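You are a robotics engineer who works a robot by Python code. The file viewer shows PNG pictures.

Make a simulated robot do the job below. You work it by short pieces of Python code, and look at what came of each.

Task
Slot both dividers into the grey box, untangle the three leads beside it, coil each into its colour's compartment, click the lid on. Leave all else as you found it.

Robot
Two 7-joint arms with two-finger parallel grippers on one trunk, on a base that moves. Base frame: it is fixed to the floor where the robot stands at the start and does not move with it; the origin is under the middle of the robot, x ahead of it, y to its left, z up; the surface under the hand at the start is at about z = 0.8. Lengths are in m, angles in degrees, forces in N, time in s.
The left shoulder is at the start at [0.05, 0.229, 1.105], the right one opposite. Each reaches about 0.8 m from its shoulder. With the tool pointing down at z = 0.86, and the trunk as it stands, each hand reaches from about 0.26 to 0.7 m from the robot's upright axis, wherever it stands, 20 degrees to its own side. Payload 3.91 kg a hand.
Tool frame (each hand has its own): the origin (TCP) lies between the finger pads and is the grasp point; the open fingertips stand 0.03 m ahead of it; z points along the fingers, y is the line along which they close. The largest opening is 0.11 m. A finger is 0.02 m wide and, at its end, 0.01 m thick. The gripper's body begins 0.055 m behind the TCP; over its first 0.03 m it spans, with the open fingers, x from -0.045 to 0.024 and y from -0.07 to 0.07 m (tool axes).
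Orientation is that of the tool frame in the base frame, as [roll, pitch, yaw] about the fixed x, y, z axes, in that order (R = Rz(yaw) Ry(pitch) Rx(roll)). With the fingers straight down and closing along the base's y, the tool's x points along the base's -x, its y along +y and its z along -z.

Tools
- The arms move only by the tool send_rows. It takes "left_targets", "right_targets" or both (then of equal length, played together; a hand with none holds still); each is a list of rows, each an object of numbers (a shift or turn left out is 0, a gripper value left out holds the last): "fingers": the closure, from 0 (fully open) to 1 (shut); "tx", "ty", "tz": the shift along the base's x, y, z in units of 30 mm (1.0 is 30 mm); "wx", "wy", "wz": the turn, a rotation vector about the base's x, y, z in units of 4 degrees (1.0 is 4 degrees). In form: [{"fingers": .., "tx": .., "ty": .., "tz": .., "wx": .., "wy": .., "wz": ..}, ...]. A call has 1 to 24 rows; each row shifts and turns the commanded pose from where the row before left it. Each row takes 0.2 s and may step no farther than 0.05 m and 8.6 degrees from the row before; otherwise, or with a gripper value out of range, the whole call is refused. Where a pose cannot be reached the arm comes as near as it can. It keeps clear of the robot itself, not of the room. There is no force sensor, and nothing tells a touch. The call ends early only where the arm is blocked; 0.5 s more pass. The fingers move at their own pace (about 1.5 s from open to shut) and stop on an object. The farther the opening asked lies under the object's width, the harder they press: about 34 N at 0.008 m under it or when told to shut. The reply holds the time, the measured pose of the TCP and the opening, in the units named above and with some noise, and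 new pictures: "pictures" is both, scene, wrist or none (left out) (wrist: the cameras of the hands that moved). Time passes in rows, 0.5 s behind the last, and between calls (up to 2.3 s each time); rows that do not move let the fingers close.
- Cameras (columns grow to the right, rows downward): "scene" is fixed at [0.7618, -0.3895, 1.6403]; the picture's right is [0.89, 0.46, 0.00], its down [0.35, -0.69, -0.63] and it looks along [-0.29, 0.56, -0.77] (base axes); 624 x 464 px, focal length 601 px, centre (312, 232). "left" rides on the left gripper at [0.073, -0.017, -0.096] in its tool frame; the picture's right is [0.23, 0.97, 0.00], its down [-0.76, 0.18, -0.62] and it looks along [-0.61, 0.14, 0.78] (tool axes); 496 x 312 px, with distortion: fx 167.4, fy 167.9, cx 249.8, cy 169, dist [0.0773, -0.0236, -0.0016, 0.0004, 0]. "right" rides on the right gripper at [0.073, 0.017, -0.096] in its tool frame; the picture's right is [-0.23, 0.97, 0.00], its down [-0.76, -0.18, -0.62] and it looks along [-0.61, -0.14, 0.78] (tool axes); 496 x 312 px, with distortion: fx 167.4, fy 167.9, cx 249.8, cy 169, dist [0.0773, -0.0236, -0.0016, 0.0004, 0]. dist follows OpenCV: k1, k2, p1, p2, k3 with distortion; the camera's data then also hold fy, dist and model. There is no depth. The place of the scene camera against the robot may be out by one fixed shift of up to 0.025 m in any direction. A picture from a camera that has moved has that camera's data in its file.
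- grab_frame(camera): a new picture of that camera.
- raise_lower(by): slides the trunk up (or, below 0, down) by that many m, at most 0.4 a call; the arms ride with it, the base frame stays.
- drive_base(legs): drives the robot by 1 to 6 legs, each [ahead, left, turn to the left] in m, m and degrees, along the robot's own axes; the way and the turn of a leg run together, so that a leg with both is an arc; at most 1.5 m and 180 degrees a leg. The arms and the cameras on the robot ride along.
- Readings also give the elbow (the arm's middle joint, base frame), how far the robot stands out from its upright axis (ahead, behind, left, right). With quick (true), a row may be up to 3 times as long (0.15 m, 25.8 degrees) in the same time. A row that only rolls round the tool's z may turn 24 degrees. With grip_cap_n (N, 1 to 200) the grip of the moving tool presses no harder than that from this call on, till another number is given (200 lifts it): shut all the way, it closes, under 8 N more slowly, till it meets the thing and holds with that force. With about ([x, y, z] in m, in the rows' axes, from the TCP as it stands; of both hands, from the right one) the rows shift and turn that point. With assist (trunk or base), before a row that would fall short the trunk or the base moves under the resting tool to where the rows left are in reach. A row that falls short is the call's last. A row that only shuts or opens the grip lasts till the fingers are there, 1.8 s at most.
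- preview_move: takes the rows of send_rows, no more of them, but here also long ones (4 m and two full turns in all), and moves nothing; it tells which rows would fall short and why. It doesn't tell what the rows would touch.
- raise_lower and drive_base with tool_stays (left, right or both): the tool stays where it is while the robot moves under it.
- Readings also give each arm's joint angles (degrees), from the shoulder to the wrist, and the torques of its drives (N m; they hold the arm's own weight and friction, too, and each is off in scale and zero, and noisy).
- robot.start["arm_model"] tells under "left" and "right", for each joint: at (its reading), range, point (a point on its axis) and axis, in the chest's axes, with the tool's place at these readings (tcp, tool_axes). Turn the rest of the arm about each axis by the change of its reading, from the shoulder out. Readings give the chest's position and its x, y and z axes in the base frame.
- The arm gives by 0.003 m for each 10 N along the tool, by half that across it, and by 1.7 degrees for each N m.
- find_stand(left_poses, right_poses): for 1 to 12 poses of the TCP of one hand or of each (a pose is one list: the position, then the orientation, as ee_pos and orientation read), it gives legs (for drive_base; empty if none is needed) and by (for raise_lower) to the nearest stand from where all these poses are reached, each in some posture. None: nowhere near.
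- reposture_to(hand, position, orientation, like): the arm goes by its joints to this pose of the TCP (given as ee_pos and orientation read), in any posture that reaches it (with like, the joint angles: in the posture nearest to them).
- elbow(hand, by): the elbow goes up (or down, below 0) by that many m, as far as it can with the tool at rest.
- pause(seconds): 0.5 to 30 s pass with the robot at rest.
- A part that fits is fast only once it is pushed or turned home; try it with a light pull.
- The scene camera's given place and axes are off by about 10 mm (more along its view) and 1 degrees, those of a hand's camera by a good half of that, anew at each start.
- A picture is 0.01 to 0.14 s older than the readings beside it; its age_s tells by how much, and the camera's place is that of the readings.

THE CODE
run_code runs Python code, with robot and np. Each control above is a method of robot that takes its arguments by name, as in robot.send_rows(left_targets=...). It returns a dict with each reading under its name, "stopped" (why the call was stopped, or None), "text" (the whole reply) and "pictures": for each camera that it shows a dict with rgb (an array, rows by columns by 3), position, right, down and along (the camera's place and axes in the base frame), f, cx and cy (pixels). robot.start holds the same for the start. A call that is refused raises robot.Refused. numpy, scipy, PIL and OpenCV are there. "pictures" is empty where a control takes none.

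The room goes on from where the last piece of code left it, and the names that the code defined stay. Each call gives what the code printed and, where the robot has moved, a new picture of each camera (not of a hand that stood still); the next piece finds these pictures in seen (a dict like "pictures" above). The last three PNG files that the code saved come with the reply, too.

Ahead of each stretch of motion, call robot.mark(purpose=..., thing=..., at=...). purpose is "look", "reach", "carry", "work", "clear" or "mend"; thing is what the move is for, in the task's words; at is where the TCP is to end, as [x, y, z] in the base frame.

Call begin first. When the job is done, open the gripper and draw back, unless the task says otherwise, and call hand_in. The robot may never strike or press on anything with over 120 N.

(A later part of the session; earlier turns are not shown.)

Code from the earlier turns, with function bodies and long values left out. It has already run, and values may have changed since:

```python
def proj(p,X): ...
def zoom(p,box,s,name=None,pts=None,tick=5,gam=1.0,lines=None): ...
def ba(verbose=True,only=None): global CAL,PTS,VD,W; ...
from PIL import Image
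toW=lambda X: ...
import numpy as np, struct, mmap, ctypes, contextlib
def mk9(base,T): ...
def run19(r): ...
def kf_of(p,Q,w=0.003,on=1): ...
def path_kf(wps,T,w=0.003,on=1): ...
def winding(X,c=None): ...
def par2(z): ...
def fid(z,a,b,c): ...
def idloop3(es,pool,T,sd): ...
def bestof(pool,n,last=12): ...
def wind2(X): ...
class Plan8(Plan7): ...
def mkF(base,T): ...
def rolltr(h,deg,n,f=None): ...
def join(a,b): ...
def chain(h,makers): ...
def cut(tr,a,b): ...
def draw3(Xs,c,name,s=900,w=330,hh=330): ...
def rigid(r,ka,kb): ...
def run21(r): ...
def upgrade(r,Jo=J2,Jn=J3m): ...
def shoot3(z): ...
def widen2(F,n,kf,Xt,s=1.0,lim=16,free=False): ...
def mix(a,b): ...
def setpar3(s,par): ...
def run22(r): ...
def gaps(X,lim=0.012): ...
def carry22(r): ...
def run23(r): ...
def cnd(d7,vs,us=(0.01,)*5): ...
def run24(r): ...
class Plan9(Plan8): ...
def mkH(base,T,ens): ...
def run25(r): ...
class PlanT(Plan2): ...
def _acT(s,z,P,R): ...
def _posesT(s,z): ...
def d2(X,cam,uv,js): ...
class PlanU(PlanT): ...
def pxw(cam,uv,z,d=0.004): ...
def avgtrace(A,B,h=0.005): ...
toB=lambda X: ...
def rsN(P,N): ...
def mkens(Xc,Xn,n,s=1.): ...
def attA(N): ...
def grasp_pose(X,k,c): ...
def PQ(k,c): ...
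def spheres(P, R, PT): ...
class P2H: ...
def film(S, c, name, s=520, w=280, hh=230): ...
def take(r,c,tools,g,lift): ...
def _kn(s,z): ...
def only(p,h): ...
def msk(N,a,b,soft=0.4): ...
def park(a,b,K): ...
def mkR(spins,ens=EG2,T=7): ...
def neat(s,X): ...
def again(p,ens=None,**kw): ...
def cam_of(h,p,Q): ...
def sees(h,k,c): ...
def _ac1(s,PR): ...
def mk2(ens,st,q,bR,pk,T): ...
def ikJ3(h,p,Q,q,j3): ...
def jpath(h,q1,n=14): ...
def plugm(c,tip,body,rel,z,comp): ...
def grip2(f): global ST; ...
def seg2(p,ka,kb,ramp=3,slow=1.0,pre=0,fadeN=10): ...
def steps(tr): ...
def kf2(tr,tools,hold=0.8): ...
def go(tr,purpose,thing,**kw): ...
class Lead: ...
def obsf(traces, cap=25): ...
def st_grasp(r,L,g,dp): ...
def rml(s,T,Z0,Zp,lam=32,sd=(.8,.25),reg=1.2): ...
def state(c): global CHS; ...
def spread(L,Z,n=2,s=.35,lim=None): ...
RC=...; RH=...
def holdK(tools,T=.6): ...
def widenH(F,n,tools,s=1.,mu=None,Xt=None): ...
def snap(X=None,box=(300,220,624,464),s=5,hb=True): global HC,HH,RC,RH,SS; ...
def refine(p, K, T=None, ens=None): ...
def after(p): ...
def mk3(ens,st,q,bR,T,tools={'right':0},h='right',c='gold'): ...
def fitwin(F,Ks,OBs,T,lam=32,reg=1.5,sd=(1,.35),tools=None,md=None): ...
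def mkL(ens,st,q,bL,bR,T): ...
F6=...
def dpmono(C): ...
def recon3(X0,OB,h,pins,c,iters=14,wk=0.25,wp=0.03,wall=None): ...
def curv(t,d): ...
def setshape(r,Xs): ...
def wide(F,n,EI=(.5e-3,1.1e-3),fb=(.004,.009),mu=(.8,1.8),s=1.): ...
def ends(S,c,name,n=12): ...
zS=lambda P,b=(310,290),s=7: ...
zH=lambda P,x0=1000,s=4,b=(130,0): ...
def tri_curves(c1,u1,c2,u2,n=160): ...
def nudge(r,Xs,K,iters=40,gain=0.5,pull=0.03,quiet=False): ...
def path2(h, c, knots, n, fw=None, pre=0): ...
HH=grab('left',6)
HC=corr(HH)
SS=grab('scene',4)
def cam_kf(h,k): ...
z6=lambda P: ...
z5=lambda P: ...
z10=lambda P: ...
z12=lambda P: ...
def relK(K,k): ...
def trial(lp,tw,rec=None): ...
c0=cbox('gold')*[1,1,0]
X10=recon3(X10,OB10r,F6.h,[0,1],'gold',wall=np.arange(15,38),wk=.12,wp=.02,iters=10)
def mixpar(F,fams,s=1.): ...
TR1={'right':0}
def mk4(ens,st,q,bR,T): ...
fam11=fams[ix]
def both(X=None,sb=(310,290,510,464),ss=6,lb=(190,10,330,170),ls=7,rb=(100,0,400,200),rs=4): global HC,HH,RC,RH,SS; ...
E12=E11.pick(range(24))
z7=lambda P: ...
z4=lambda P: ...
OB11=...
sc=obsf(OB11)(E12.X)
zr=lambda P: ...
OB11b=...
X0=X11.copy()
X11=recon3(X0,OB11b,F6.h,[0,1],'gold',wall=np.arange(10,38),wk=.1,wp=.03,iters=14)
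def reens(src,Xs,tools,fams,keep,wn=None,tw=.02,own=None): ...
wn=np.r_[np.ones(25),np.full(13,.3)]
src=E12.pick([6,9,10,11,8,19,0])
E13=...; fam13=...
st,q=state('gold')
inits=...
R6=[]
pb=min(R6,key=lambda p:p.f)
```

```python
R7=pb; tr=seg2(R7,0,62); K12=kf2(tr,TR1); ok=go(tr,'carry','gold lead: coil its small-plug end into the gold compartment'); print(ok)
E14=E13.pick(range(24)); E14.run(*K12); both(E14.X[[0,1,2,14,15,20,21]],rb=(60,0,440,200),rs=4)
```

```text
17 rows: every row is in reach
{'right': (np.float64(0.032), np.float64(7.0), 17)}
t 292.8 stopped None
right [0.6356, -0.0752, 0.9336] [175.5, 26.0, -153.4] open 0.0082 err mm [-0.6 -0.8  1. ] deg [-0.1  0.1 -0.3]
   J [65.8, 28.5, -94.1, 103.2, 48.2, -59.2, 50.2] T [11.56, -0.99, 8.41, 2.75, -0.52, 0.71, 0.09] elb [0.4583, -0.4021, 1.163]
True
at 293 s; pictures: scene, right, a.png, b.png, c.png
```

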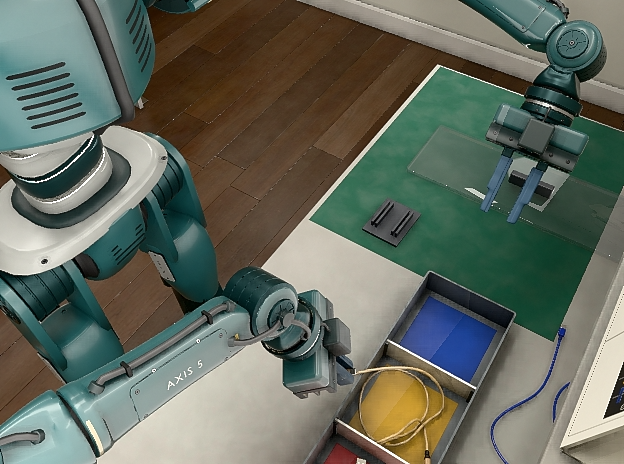

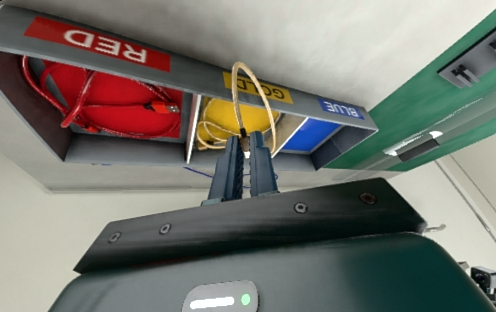

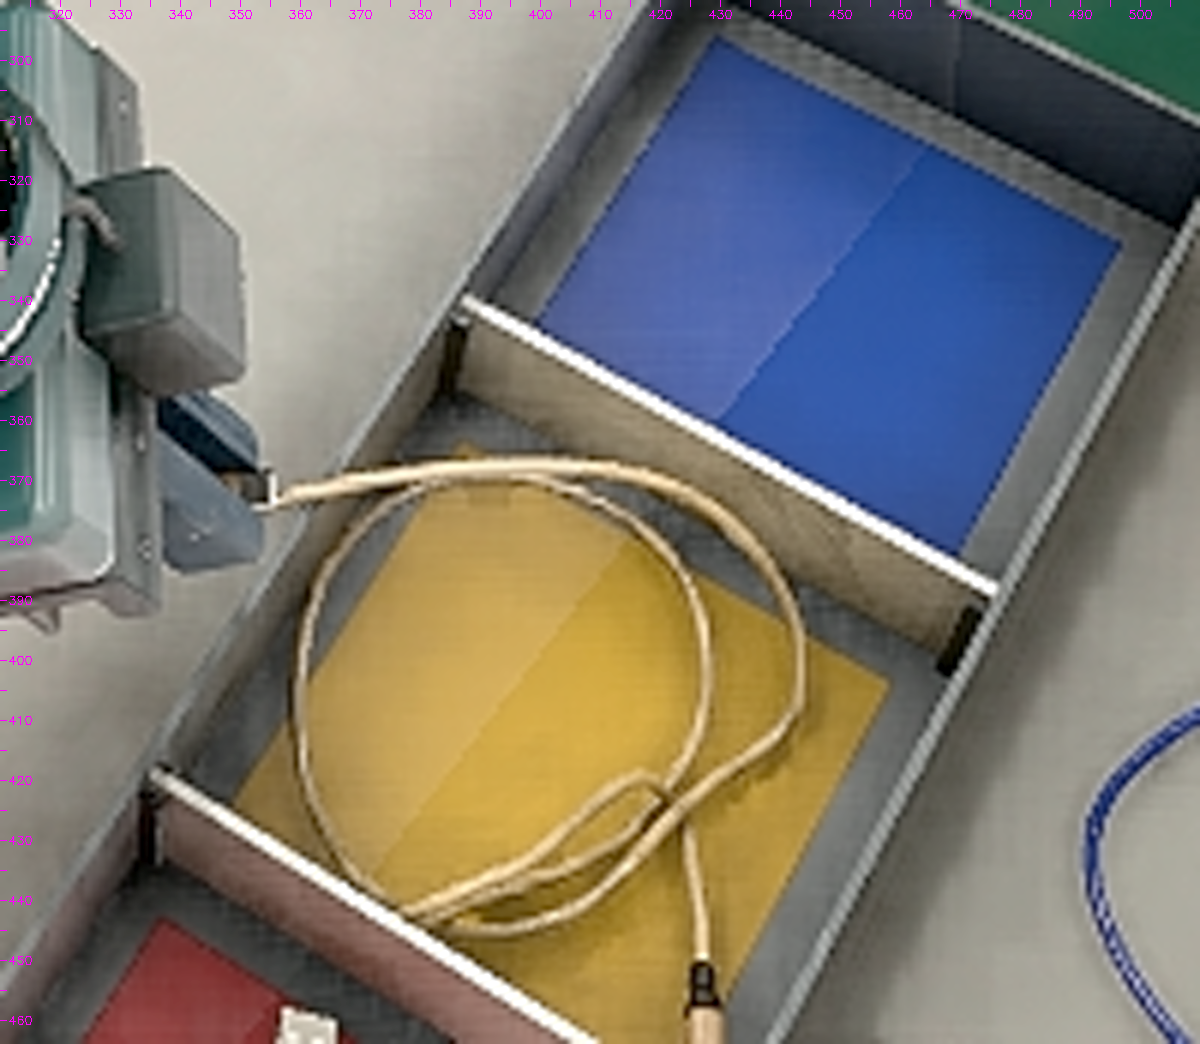

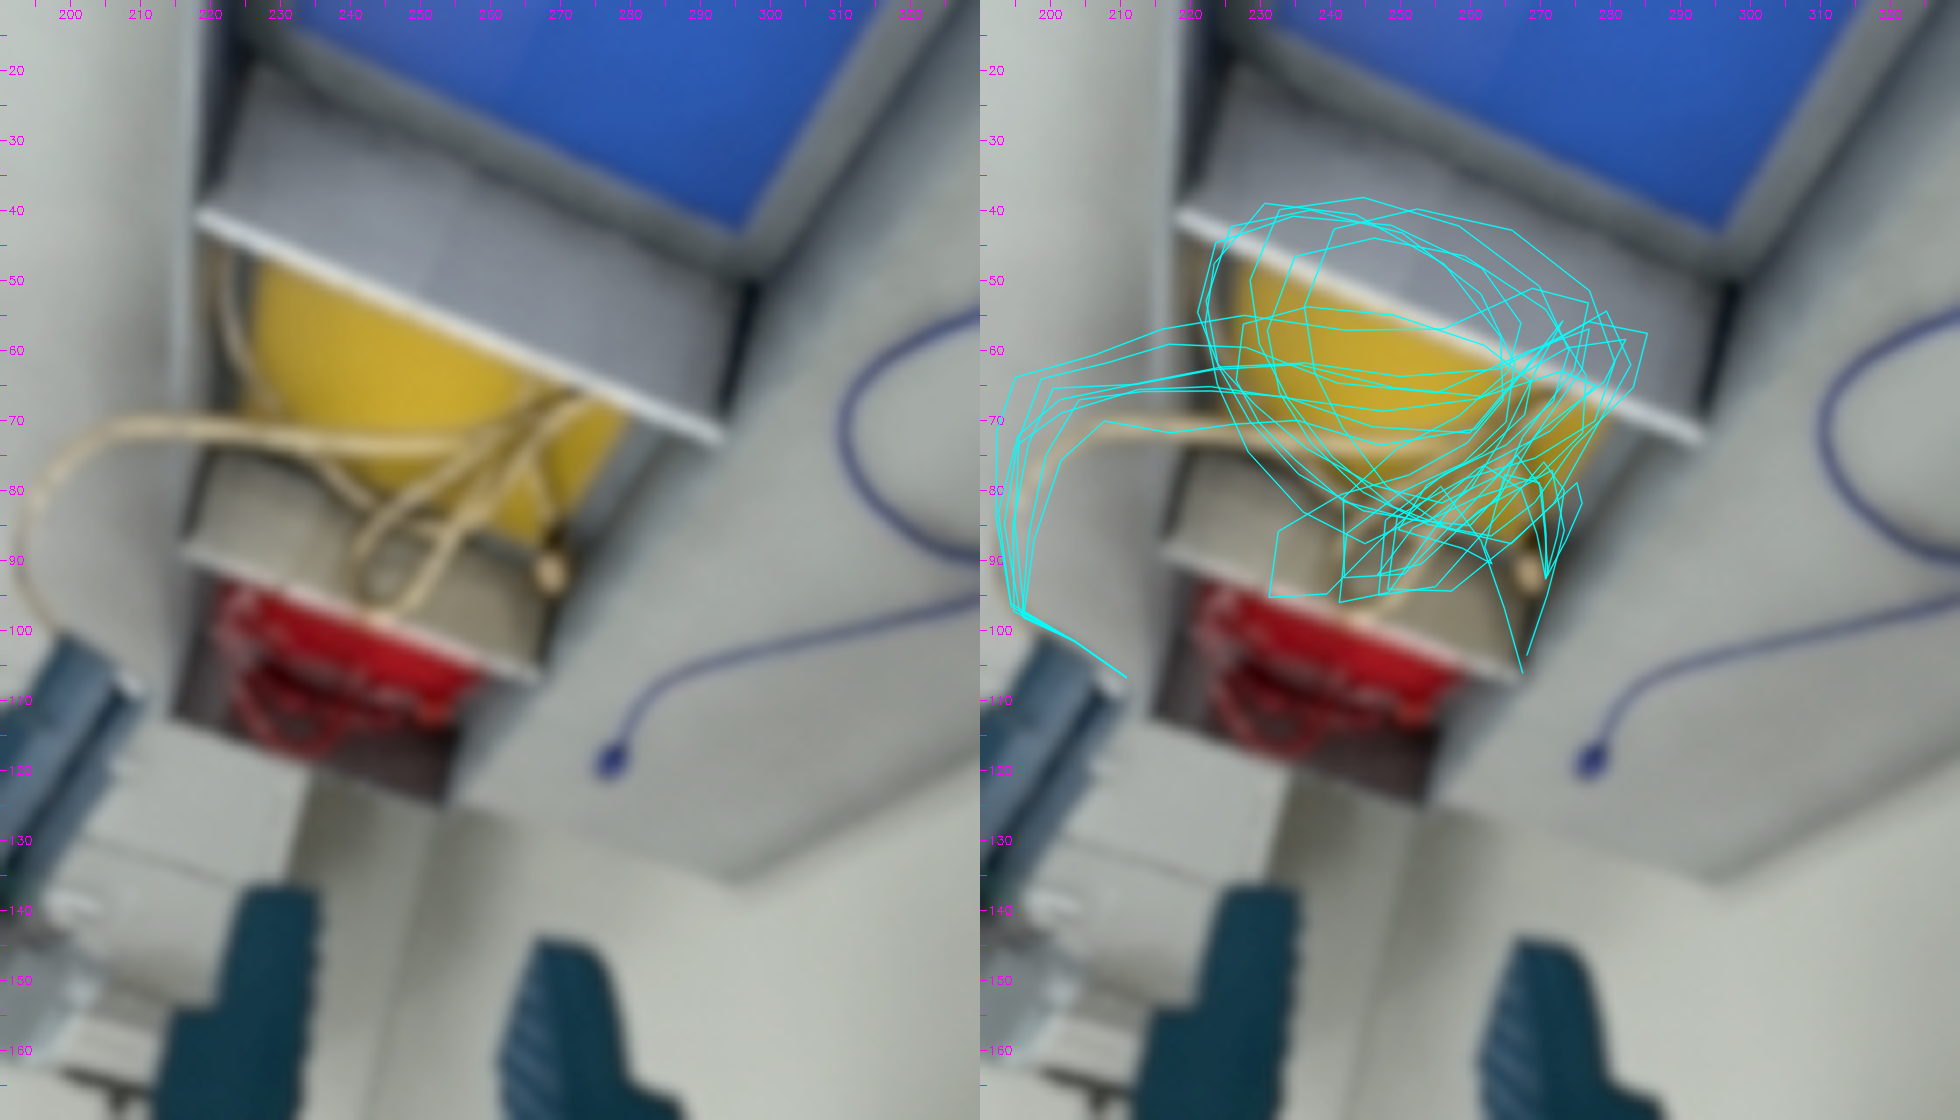

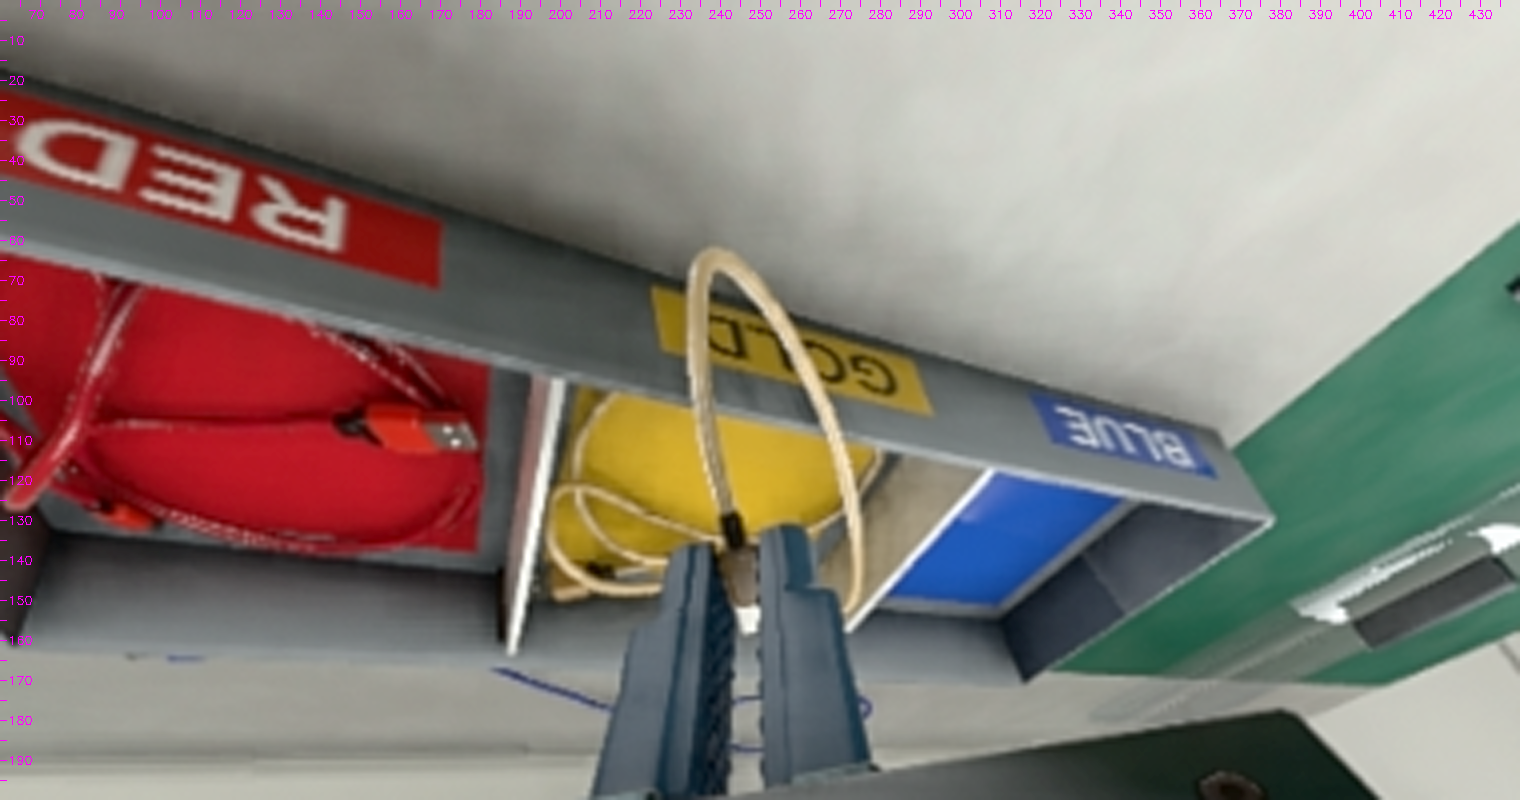

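```python
z4=lambda P:zH(P,0,4,(60,0))
OB12=[(W['S'],z6([(280,495),(400,472),(520,465),(620,472),(700,505),(770,570),(800,650),(797,710),(750,760),(680,805),(630,860),(570,910),(500,930),(440,922)]),(2,19),1),
      (W['S'],z6([(380,895),(330,845),(300,740),(303,660),(330,570),(400,495),(480,478),(580,492),(660,545),(700,625),(705,700),(690,755),(660,805),(600,850),(500,885),(420,912)]),(16,31),1),
      (W['S'],z6([(420,905),(520,860),(590,805),(640,775),(675,800),(690,850),(703,950),(706,1030)]),(29,37),1),
      (HC,z7([(55,640),(25,570),(32,500),(75,450),(140,425),(250,435),(380,445),(470,438),(540,405)]),(0,12),1),(HC,z7([(600,400),(540,440),(500,490),(450,535),(400,525),(330,480),(270,415),(225,310),(218,250)]),(11,23),1),
      (HC,z7([(510,420),(470,470),(410,500),(365,540),(355,585),(385,615),(425,570),(465,510)]),(25,34),1),
      (RC,z4([(730,510),(705,420),(697,320),(712,258),(760,300),(815,400),(850,500),(855,600)]),(0,11),1),(RC,z4([(720,545),(640,515),(580,487),(555,530),(590,580),(660,590)]),(26,34),.8),(RC,z4([(610,400),(578,460),(590,530),(660,565)]),(14,21),.8)]
sc=obsf(OB12)(E14.X); print([(f[0],round(float(s),1)) for f,s in zip(fam13,sc)])
X0=E14.X[sc.argmin()].astype(float); X0[14:]=X11[14:]
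X12=recon3(X0,OB12,F6.h,[0,1],'gold',wall=np.arange(10,38),wk=.1,wp=.015,iters=20)
print(obsf(OB12)(X12[None]),np.c_[np.arange(38),X12-c0].round(3)[[*range(0,19),*range(29,38)]])
E15,fam15=reens(E14.pick(np.argsort(sc)[:7]),X12,TR1,['yield','yield','red','stiff','yield']*16,{'yield':14,'red':5,'stiff':5},wn,own=np.arange(26,36))
st,q=state('gold'); print(st['right'])
inits=[[[-0.04,-0.041,0.912,35,19,7],[0.0,-0.025,0.88,52,17,5],[0.033,0.005,0.849,70,15,5]],[[-0.05,-0.03,0.915,35,19,10],[-0.01,-0.02,0.885,45,15,5],[0.012,-0.01,0.85,55,12,5]]]
R8=[]
for b in inits:
    p=mk4(E15,st,q,b,2.8); p.scale=np.array([.014,.014,.011,12,6,6]); p.opt(40,lam=48,sub=3,sd=(1.1,.4)); R8.append(p)
pb=min(R8,key=lambda p:p.f); film(pb.S[:,0,[0,1,14,20]],'gold','a.png'); ends(pb.S[-1,0],'gold','b.png',24)
```

```text
[('y', 8.4), ('y', 7.5), ('y', 5.7), ('y', 10.1), ('y', 6.4), ('y', 5.3), ('y', 10.5), ('y', 10.8), ('y', 8.2), ('y', 7.6), ('y', 6.6), ('y', 5.3), ('y', 9.8), ('y', 7.9), ('r', 4.3), ('r', 8.5), ('r', 6.2), ('r', 7.0), ('r', 5.5), ('s', 8.4), ('s', 6.7), ('s', 5.1), ('s', 5.7), ('s', 8.2)]
[1.894] [[ 0.    -0.066 -0.027  0.911]
 [ 1.    -0.085 -0.04   0.9  ]
 [ 2.    -0.105 -0.053  0.892]
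 [ 3.    -0.115 -0.051  0.869]
 [ 4.    -0.107 -0.036  0.85 ]
 [ 5.    -0.091 -0.017  0.846]
 [ 6.    -0.074  0.002  0.85 ]
 [ 7.    -0.055  0.018  0.856]
 [ 8.    -0.034  0.032  0.86 ]
 [ 9.    -0.012  0.044  0.859]
 [10.     0.012  0.049  0.851]
 [11.     0.025  0.054  0.829]
 [12.     0.035  0.054  0.806]
 [13.     0.043  0.029  0.805]
 [14.     0.033  0.008  0.815]
 [15.     0.027 -0.016  0.823]
 [16.     0.019 -0.04   0.823]
 [17.    -0.001 -0.054  0.816]
 [18.    -0.026 -0.053  0.811]
 [29.     0.004 -0.04   0.813]
 [30.    -0.009 -0.059  0.824]
 [31.    -0.003 -0.059  0.849]
 [32.     0.01  -0.038  0.851]
 [33.     0.015 -0.015  0.84 ]
 [34.     0.026 -0.002  0.821]
 [35.     0.043 -0.017  0.808]
 [36.     0.056 -0.039  0.804]
 [37.     0.066 -0.062  0.806]]
[3.2 3.2 3.7 3.9 4.  4.1 4.5 4.9 5.  5.  5.3 5.4 5.5 5.7 2.4 2.9 3.  3.4 3.5 4.2 4.8 5.  5.9 6. ]
[-0.086 -0.044  0.933 27.958 19.381 18.11 ]
it 29 med 2.71 -> 1.32
f 1.15 arm 0.05 out [0 1 0 0 1 0 0 0 0 0 0 0 0 0 1 0 0 0 0 0 0 0 0 0] wind [1.4 1.1 1.5 1.5 0.7 1.5 1.5 1.5 1.5 1.4 1.5 1.5] turn [1.4 1.3 1.3 1.4 0.5 1.4 1.4 1.4 1.5 1.3 1.4 1.4]
right E 0.0002 cl 0.005 qend [ 62.   1. -92.  45.  75. -44. -25.]
[[-0.086 -0.044  0.933 28.    19.    18.   ]
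 [-0.039 -0.047  0.909 51.    16.    10.   ]
 [ 0.005 -0.021  0.882 68.    20.     3.   ]
 [ 0.032  0.019  0.846 65.    15.    21.   ]]
gap 0.135
it 34 med 2.45 -> 1.41
f 1.62 arm 0.05 out [0 1 0 0 0 0 0 0 0 0 0 1 0 0 3 1 0 1 0 0 0 3 0 0] wind [0.4 0.6 1.5 1.4 0.7 1.5 0.4 1.6 1.5 1.5 1.6 0.5] turn [0.3 0.4 1.3 1.3 0.4 1.4 0.4 1.4 1.4 1.4 1.4 0.3]
right E 0.0000 cl 0.004 qend [ 62.   4. -98.  56.  59. -38.  -2.]
[[-0.086 -0.044  0.933 28.    19.    18.   ]
 [-0.044 -0.052  0.905 47.     6.    15.   ]
 [-0.002 -0.017  0.884 63.     9.     5.   ]
 [ 0.022  0.025  0.846 61.    22.    20.   ]]
gap 0.132
at 293 s; pictures: a.png, b.png
```

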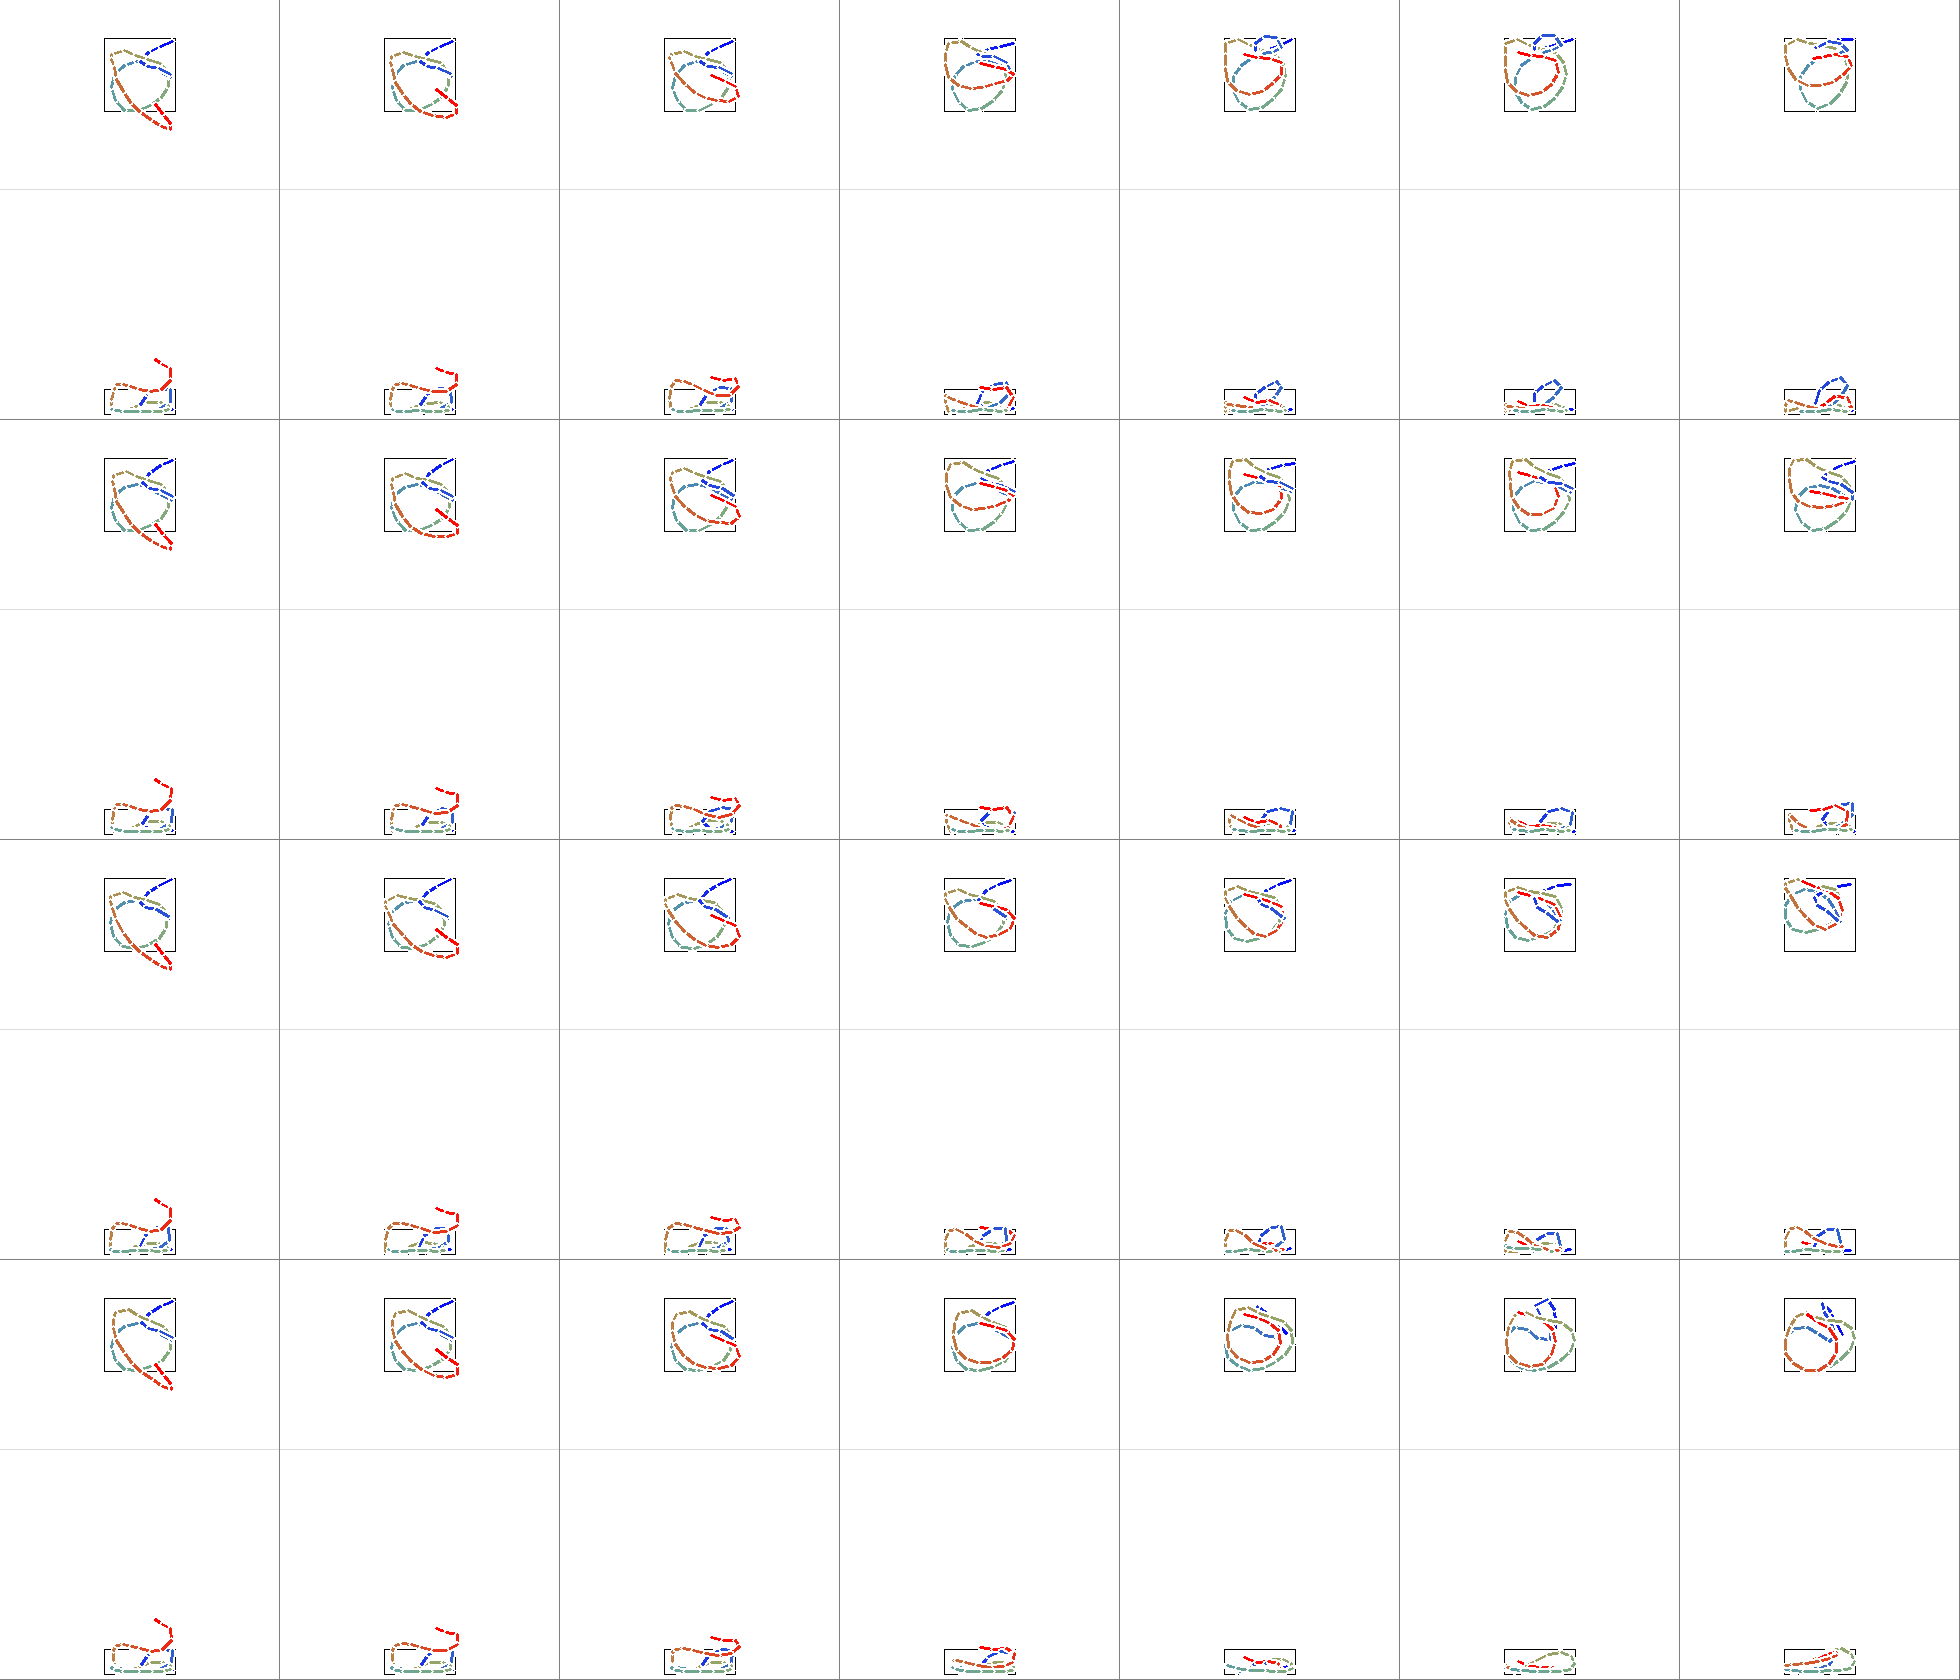

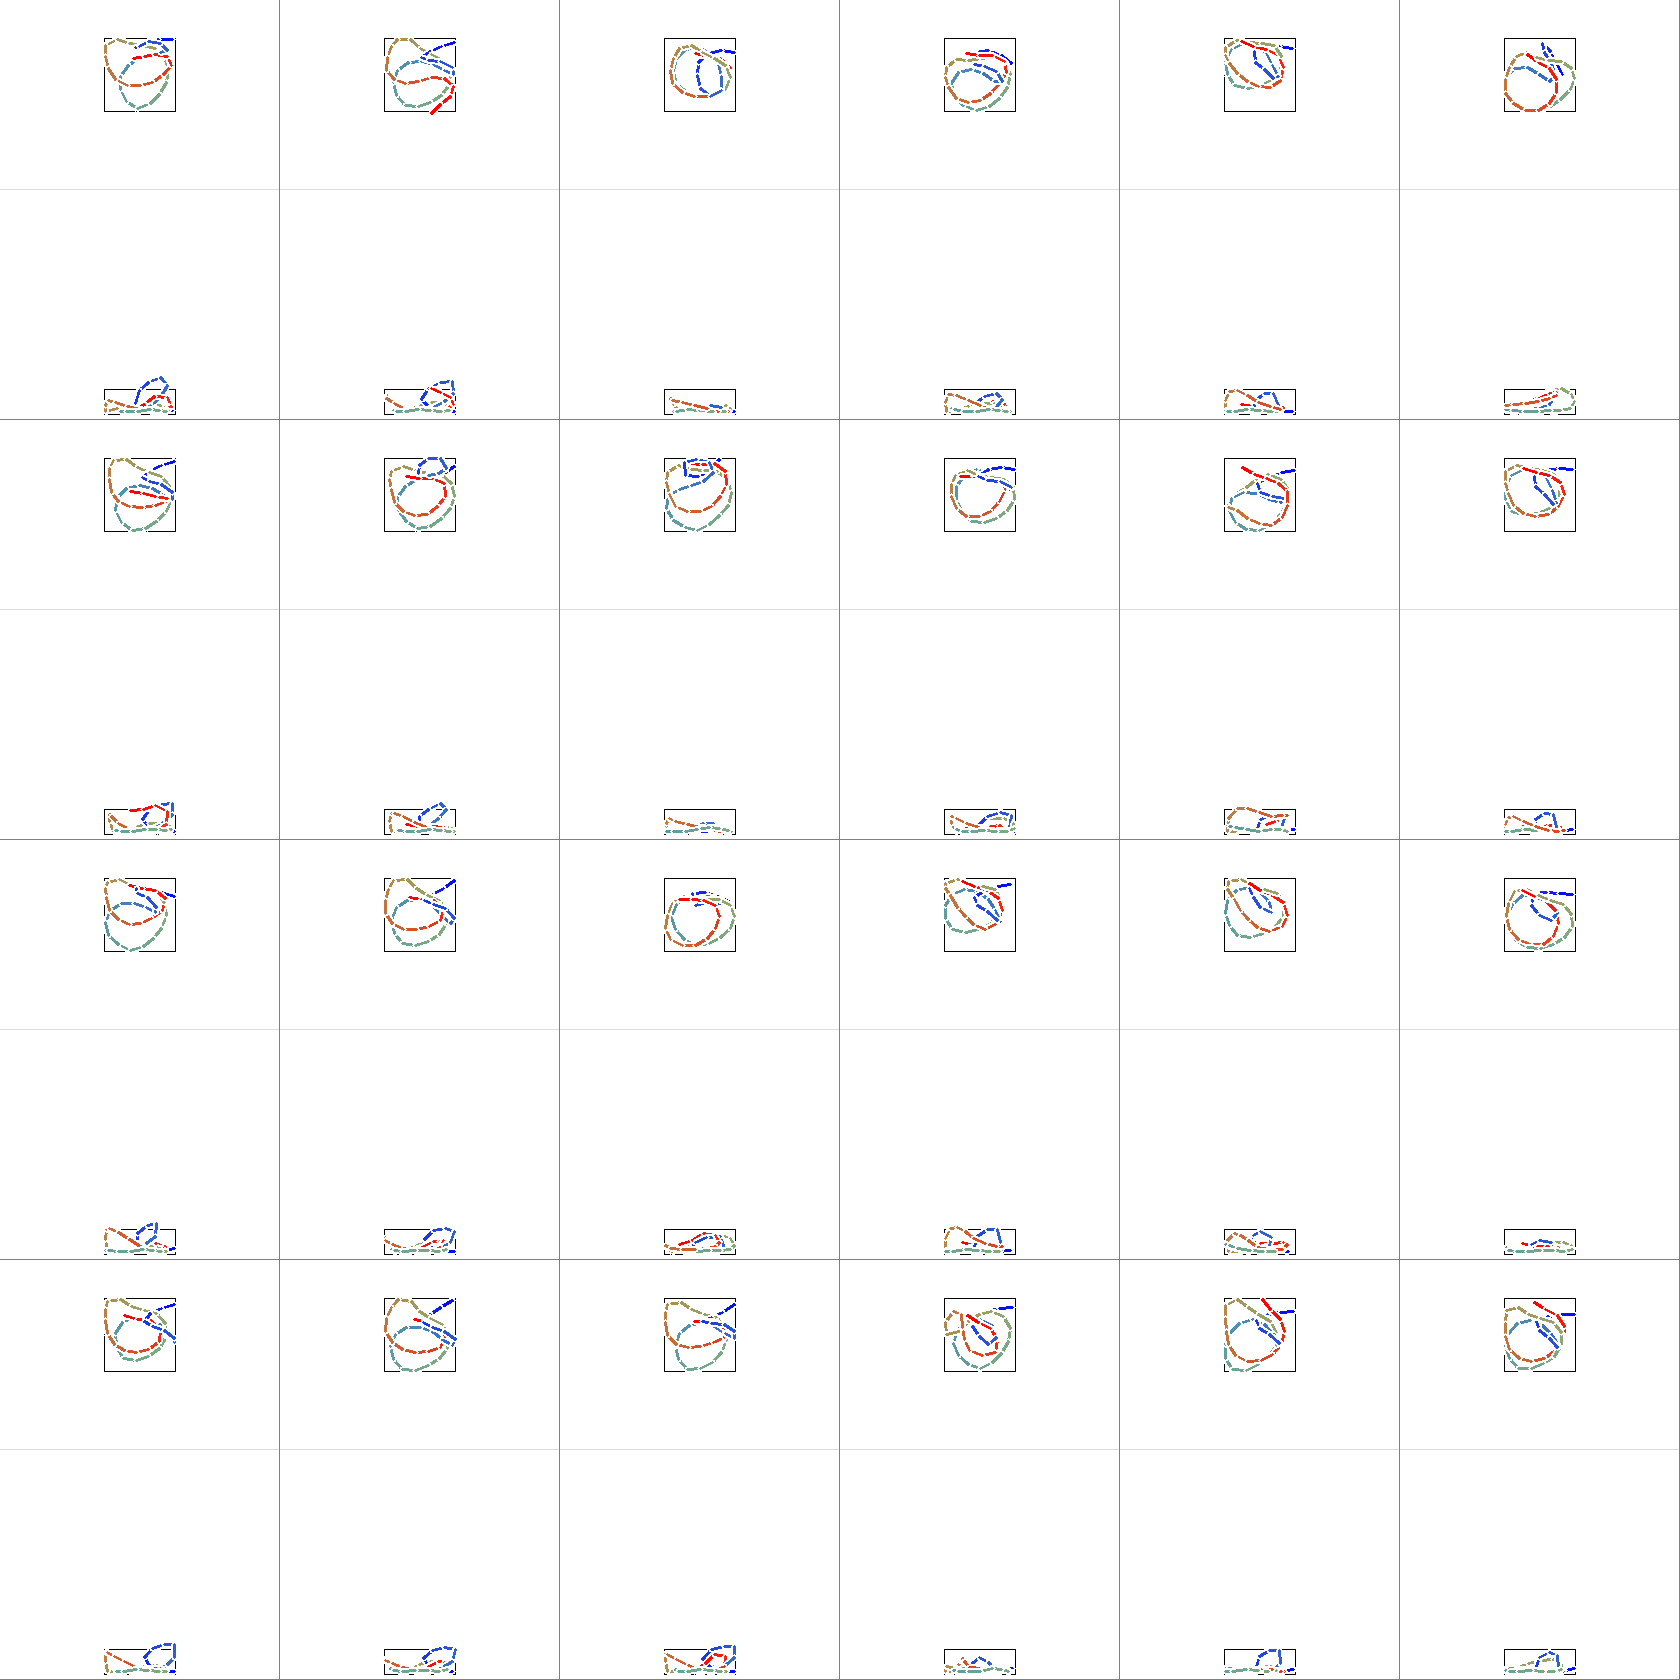

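```python
R9=pb; tr=seg2(R9,0,38,slow=1.15); K13=kf2(tr,TR1); ok=go(tr,'carry','gold lead: coil its small-plug end into the gold compartment'); print(ok)
E16=E15.pick(range(24)); E16.run(*K13); both(E16.X[[0,1,2,14,15,20,21]],rb=(60,0,440,200),rs=4)
```

```text
13 rows: every row is in reach
{'right': (np.float64(0.014), np.float64(6.0), 13)}
t 295.8 stopped None
right [0.7366, -0.056, 0.876] [-162.2, 8.9, -109.7] open 0.0082 err mm [ 0.2 -0.7 -0. ] deg [-0.3  0.  -0.3]
   J [71.5, 5.3, -105.3, 64.0, 61.2, -55.8, -2.7] T [13.67, -2.11, 7.27, -0.45, -0.56, 0.37, 0.16] elb [0.506, -0.2858, 1.1747]
True
at 296 s; pictures: scene, right, a.png, b.png, c.png
```

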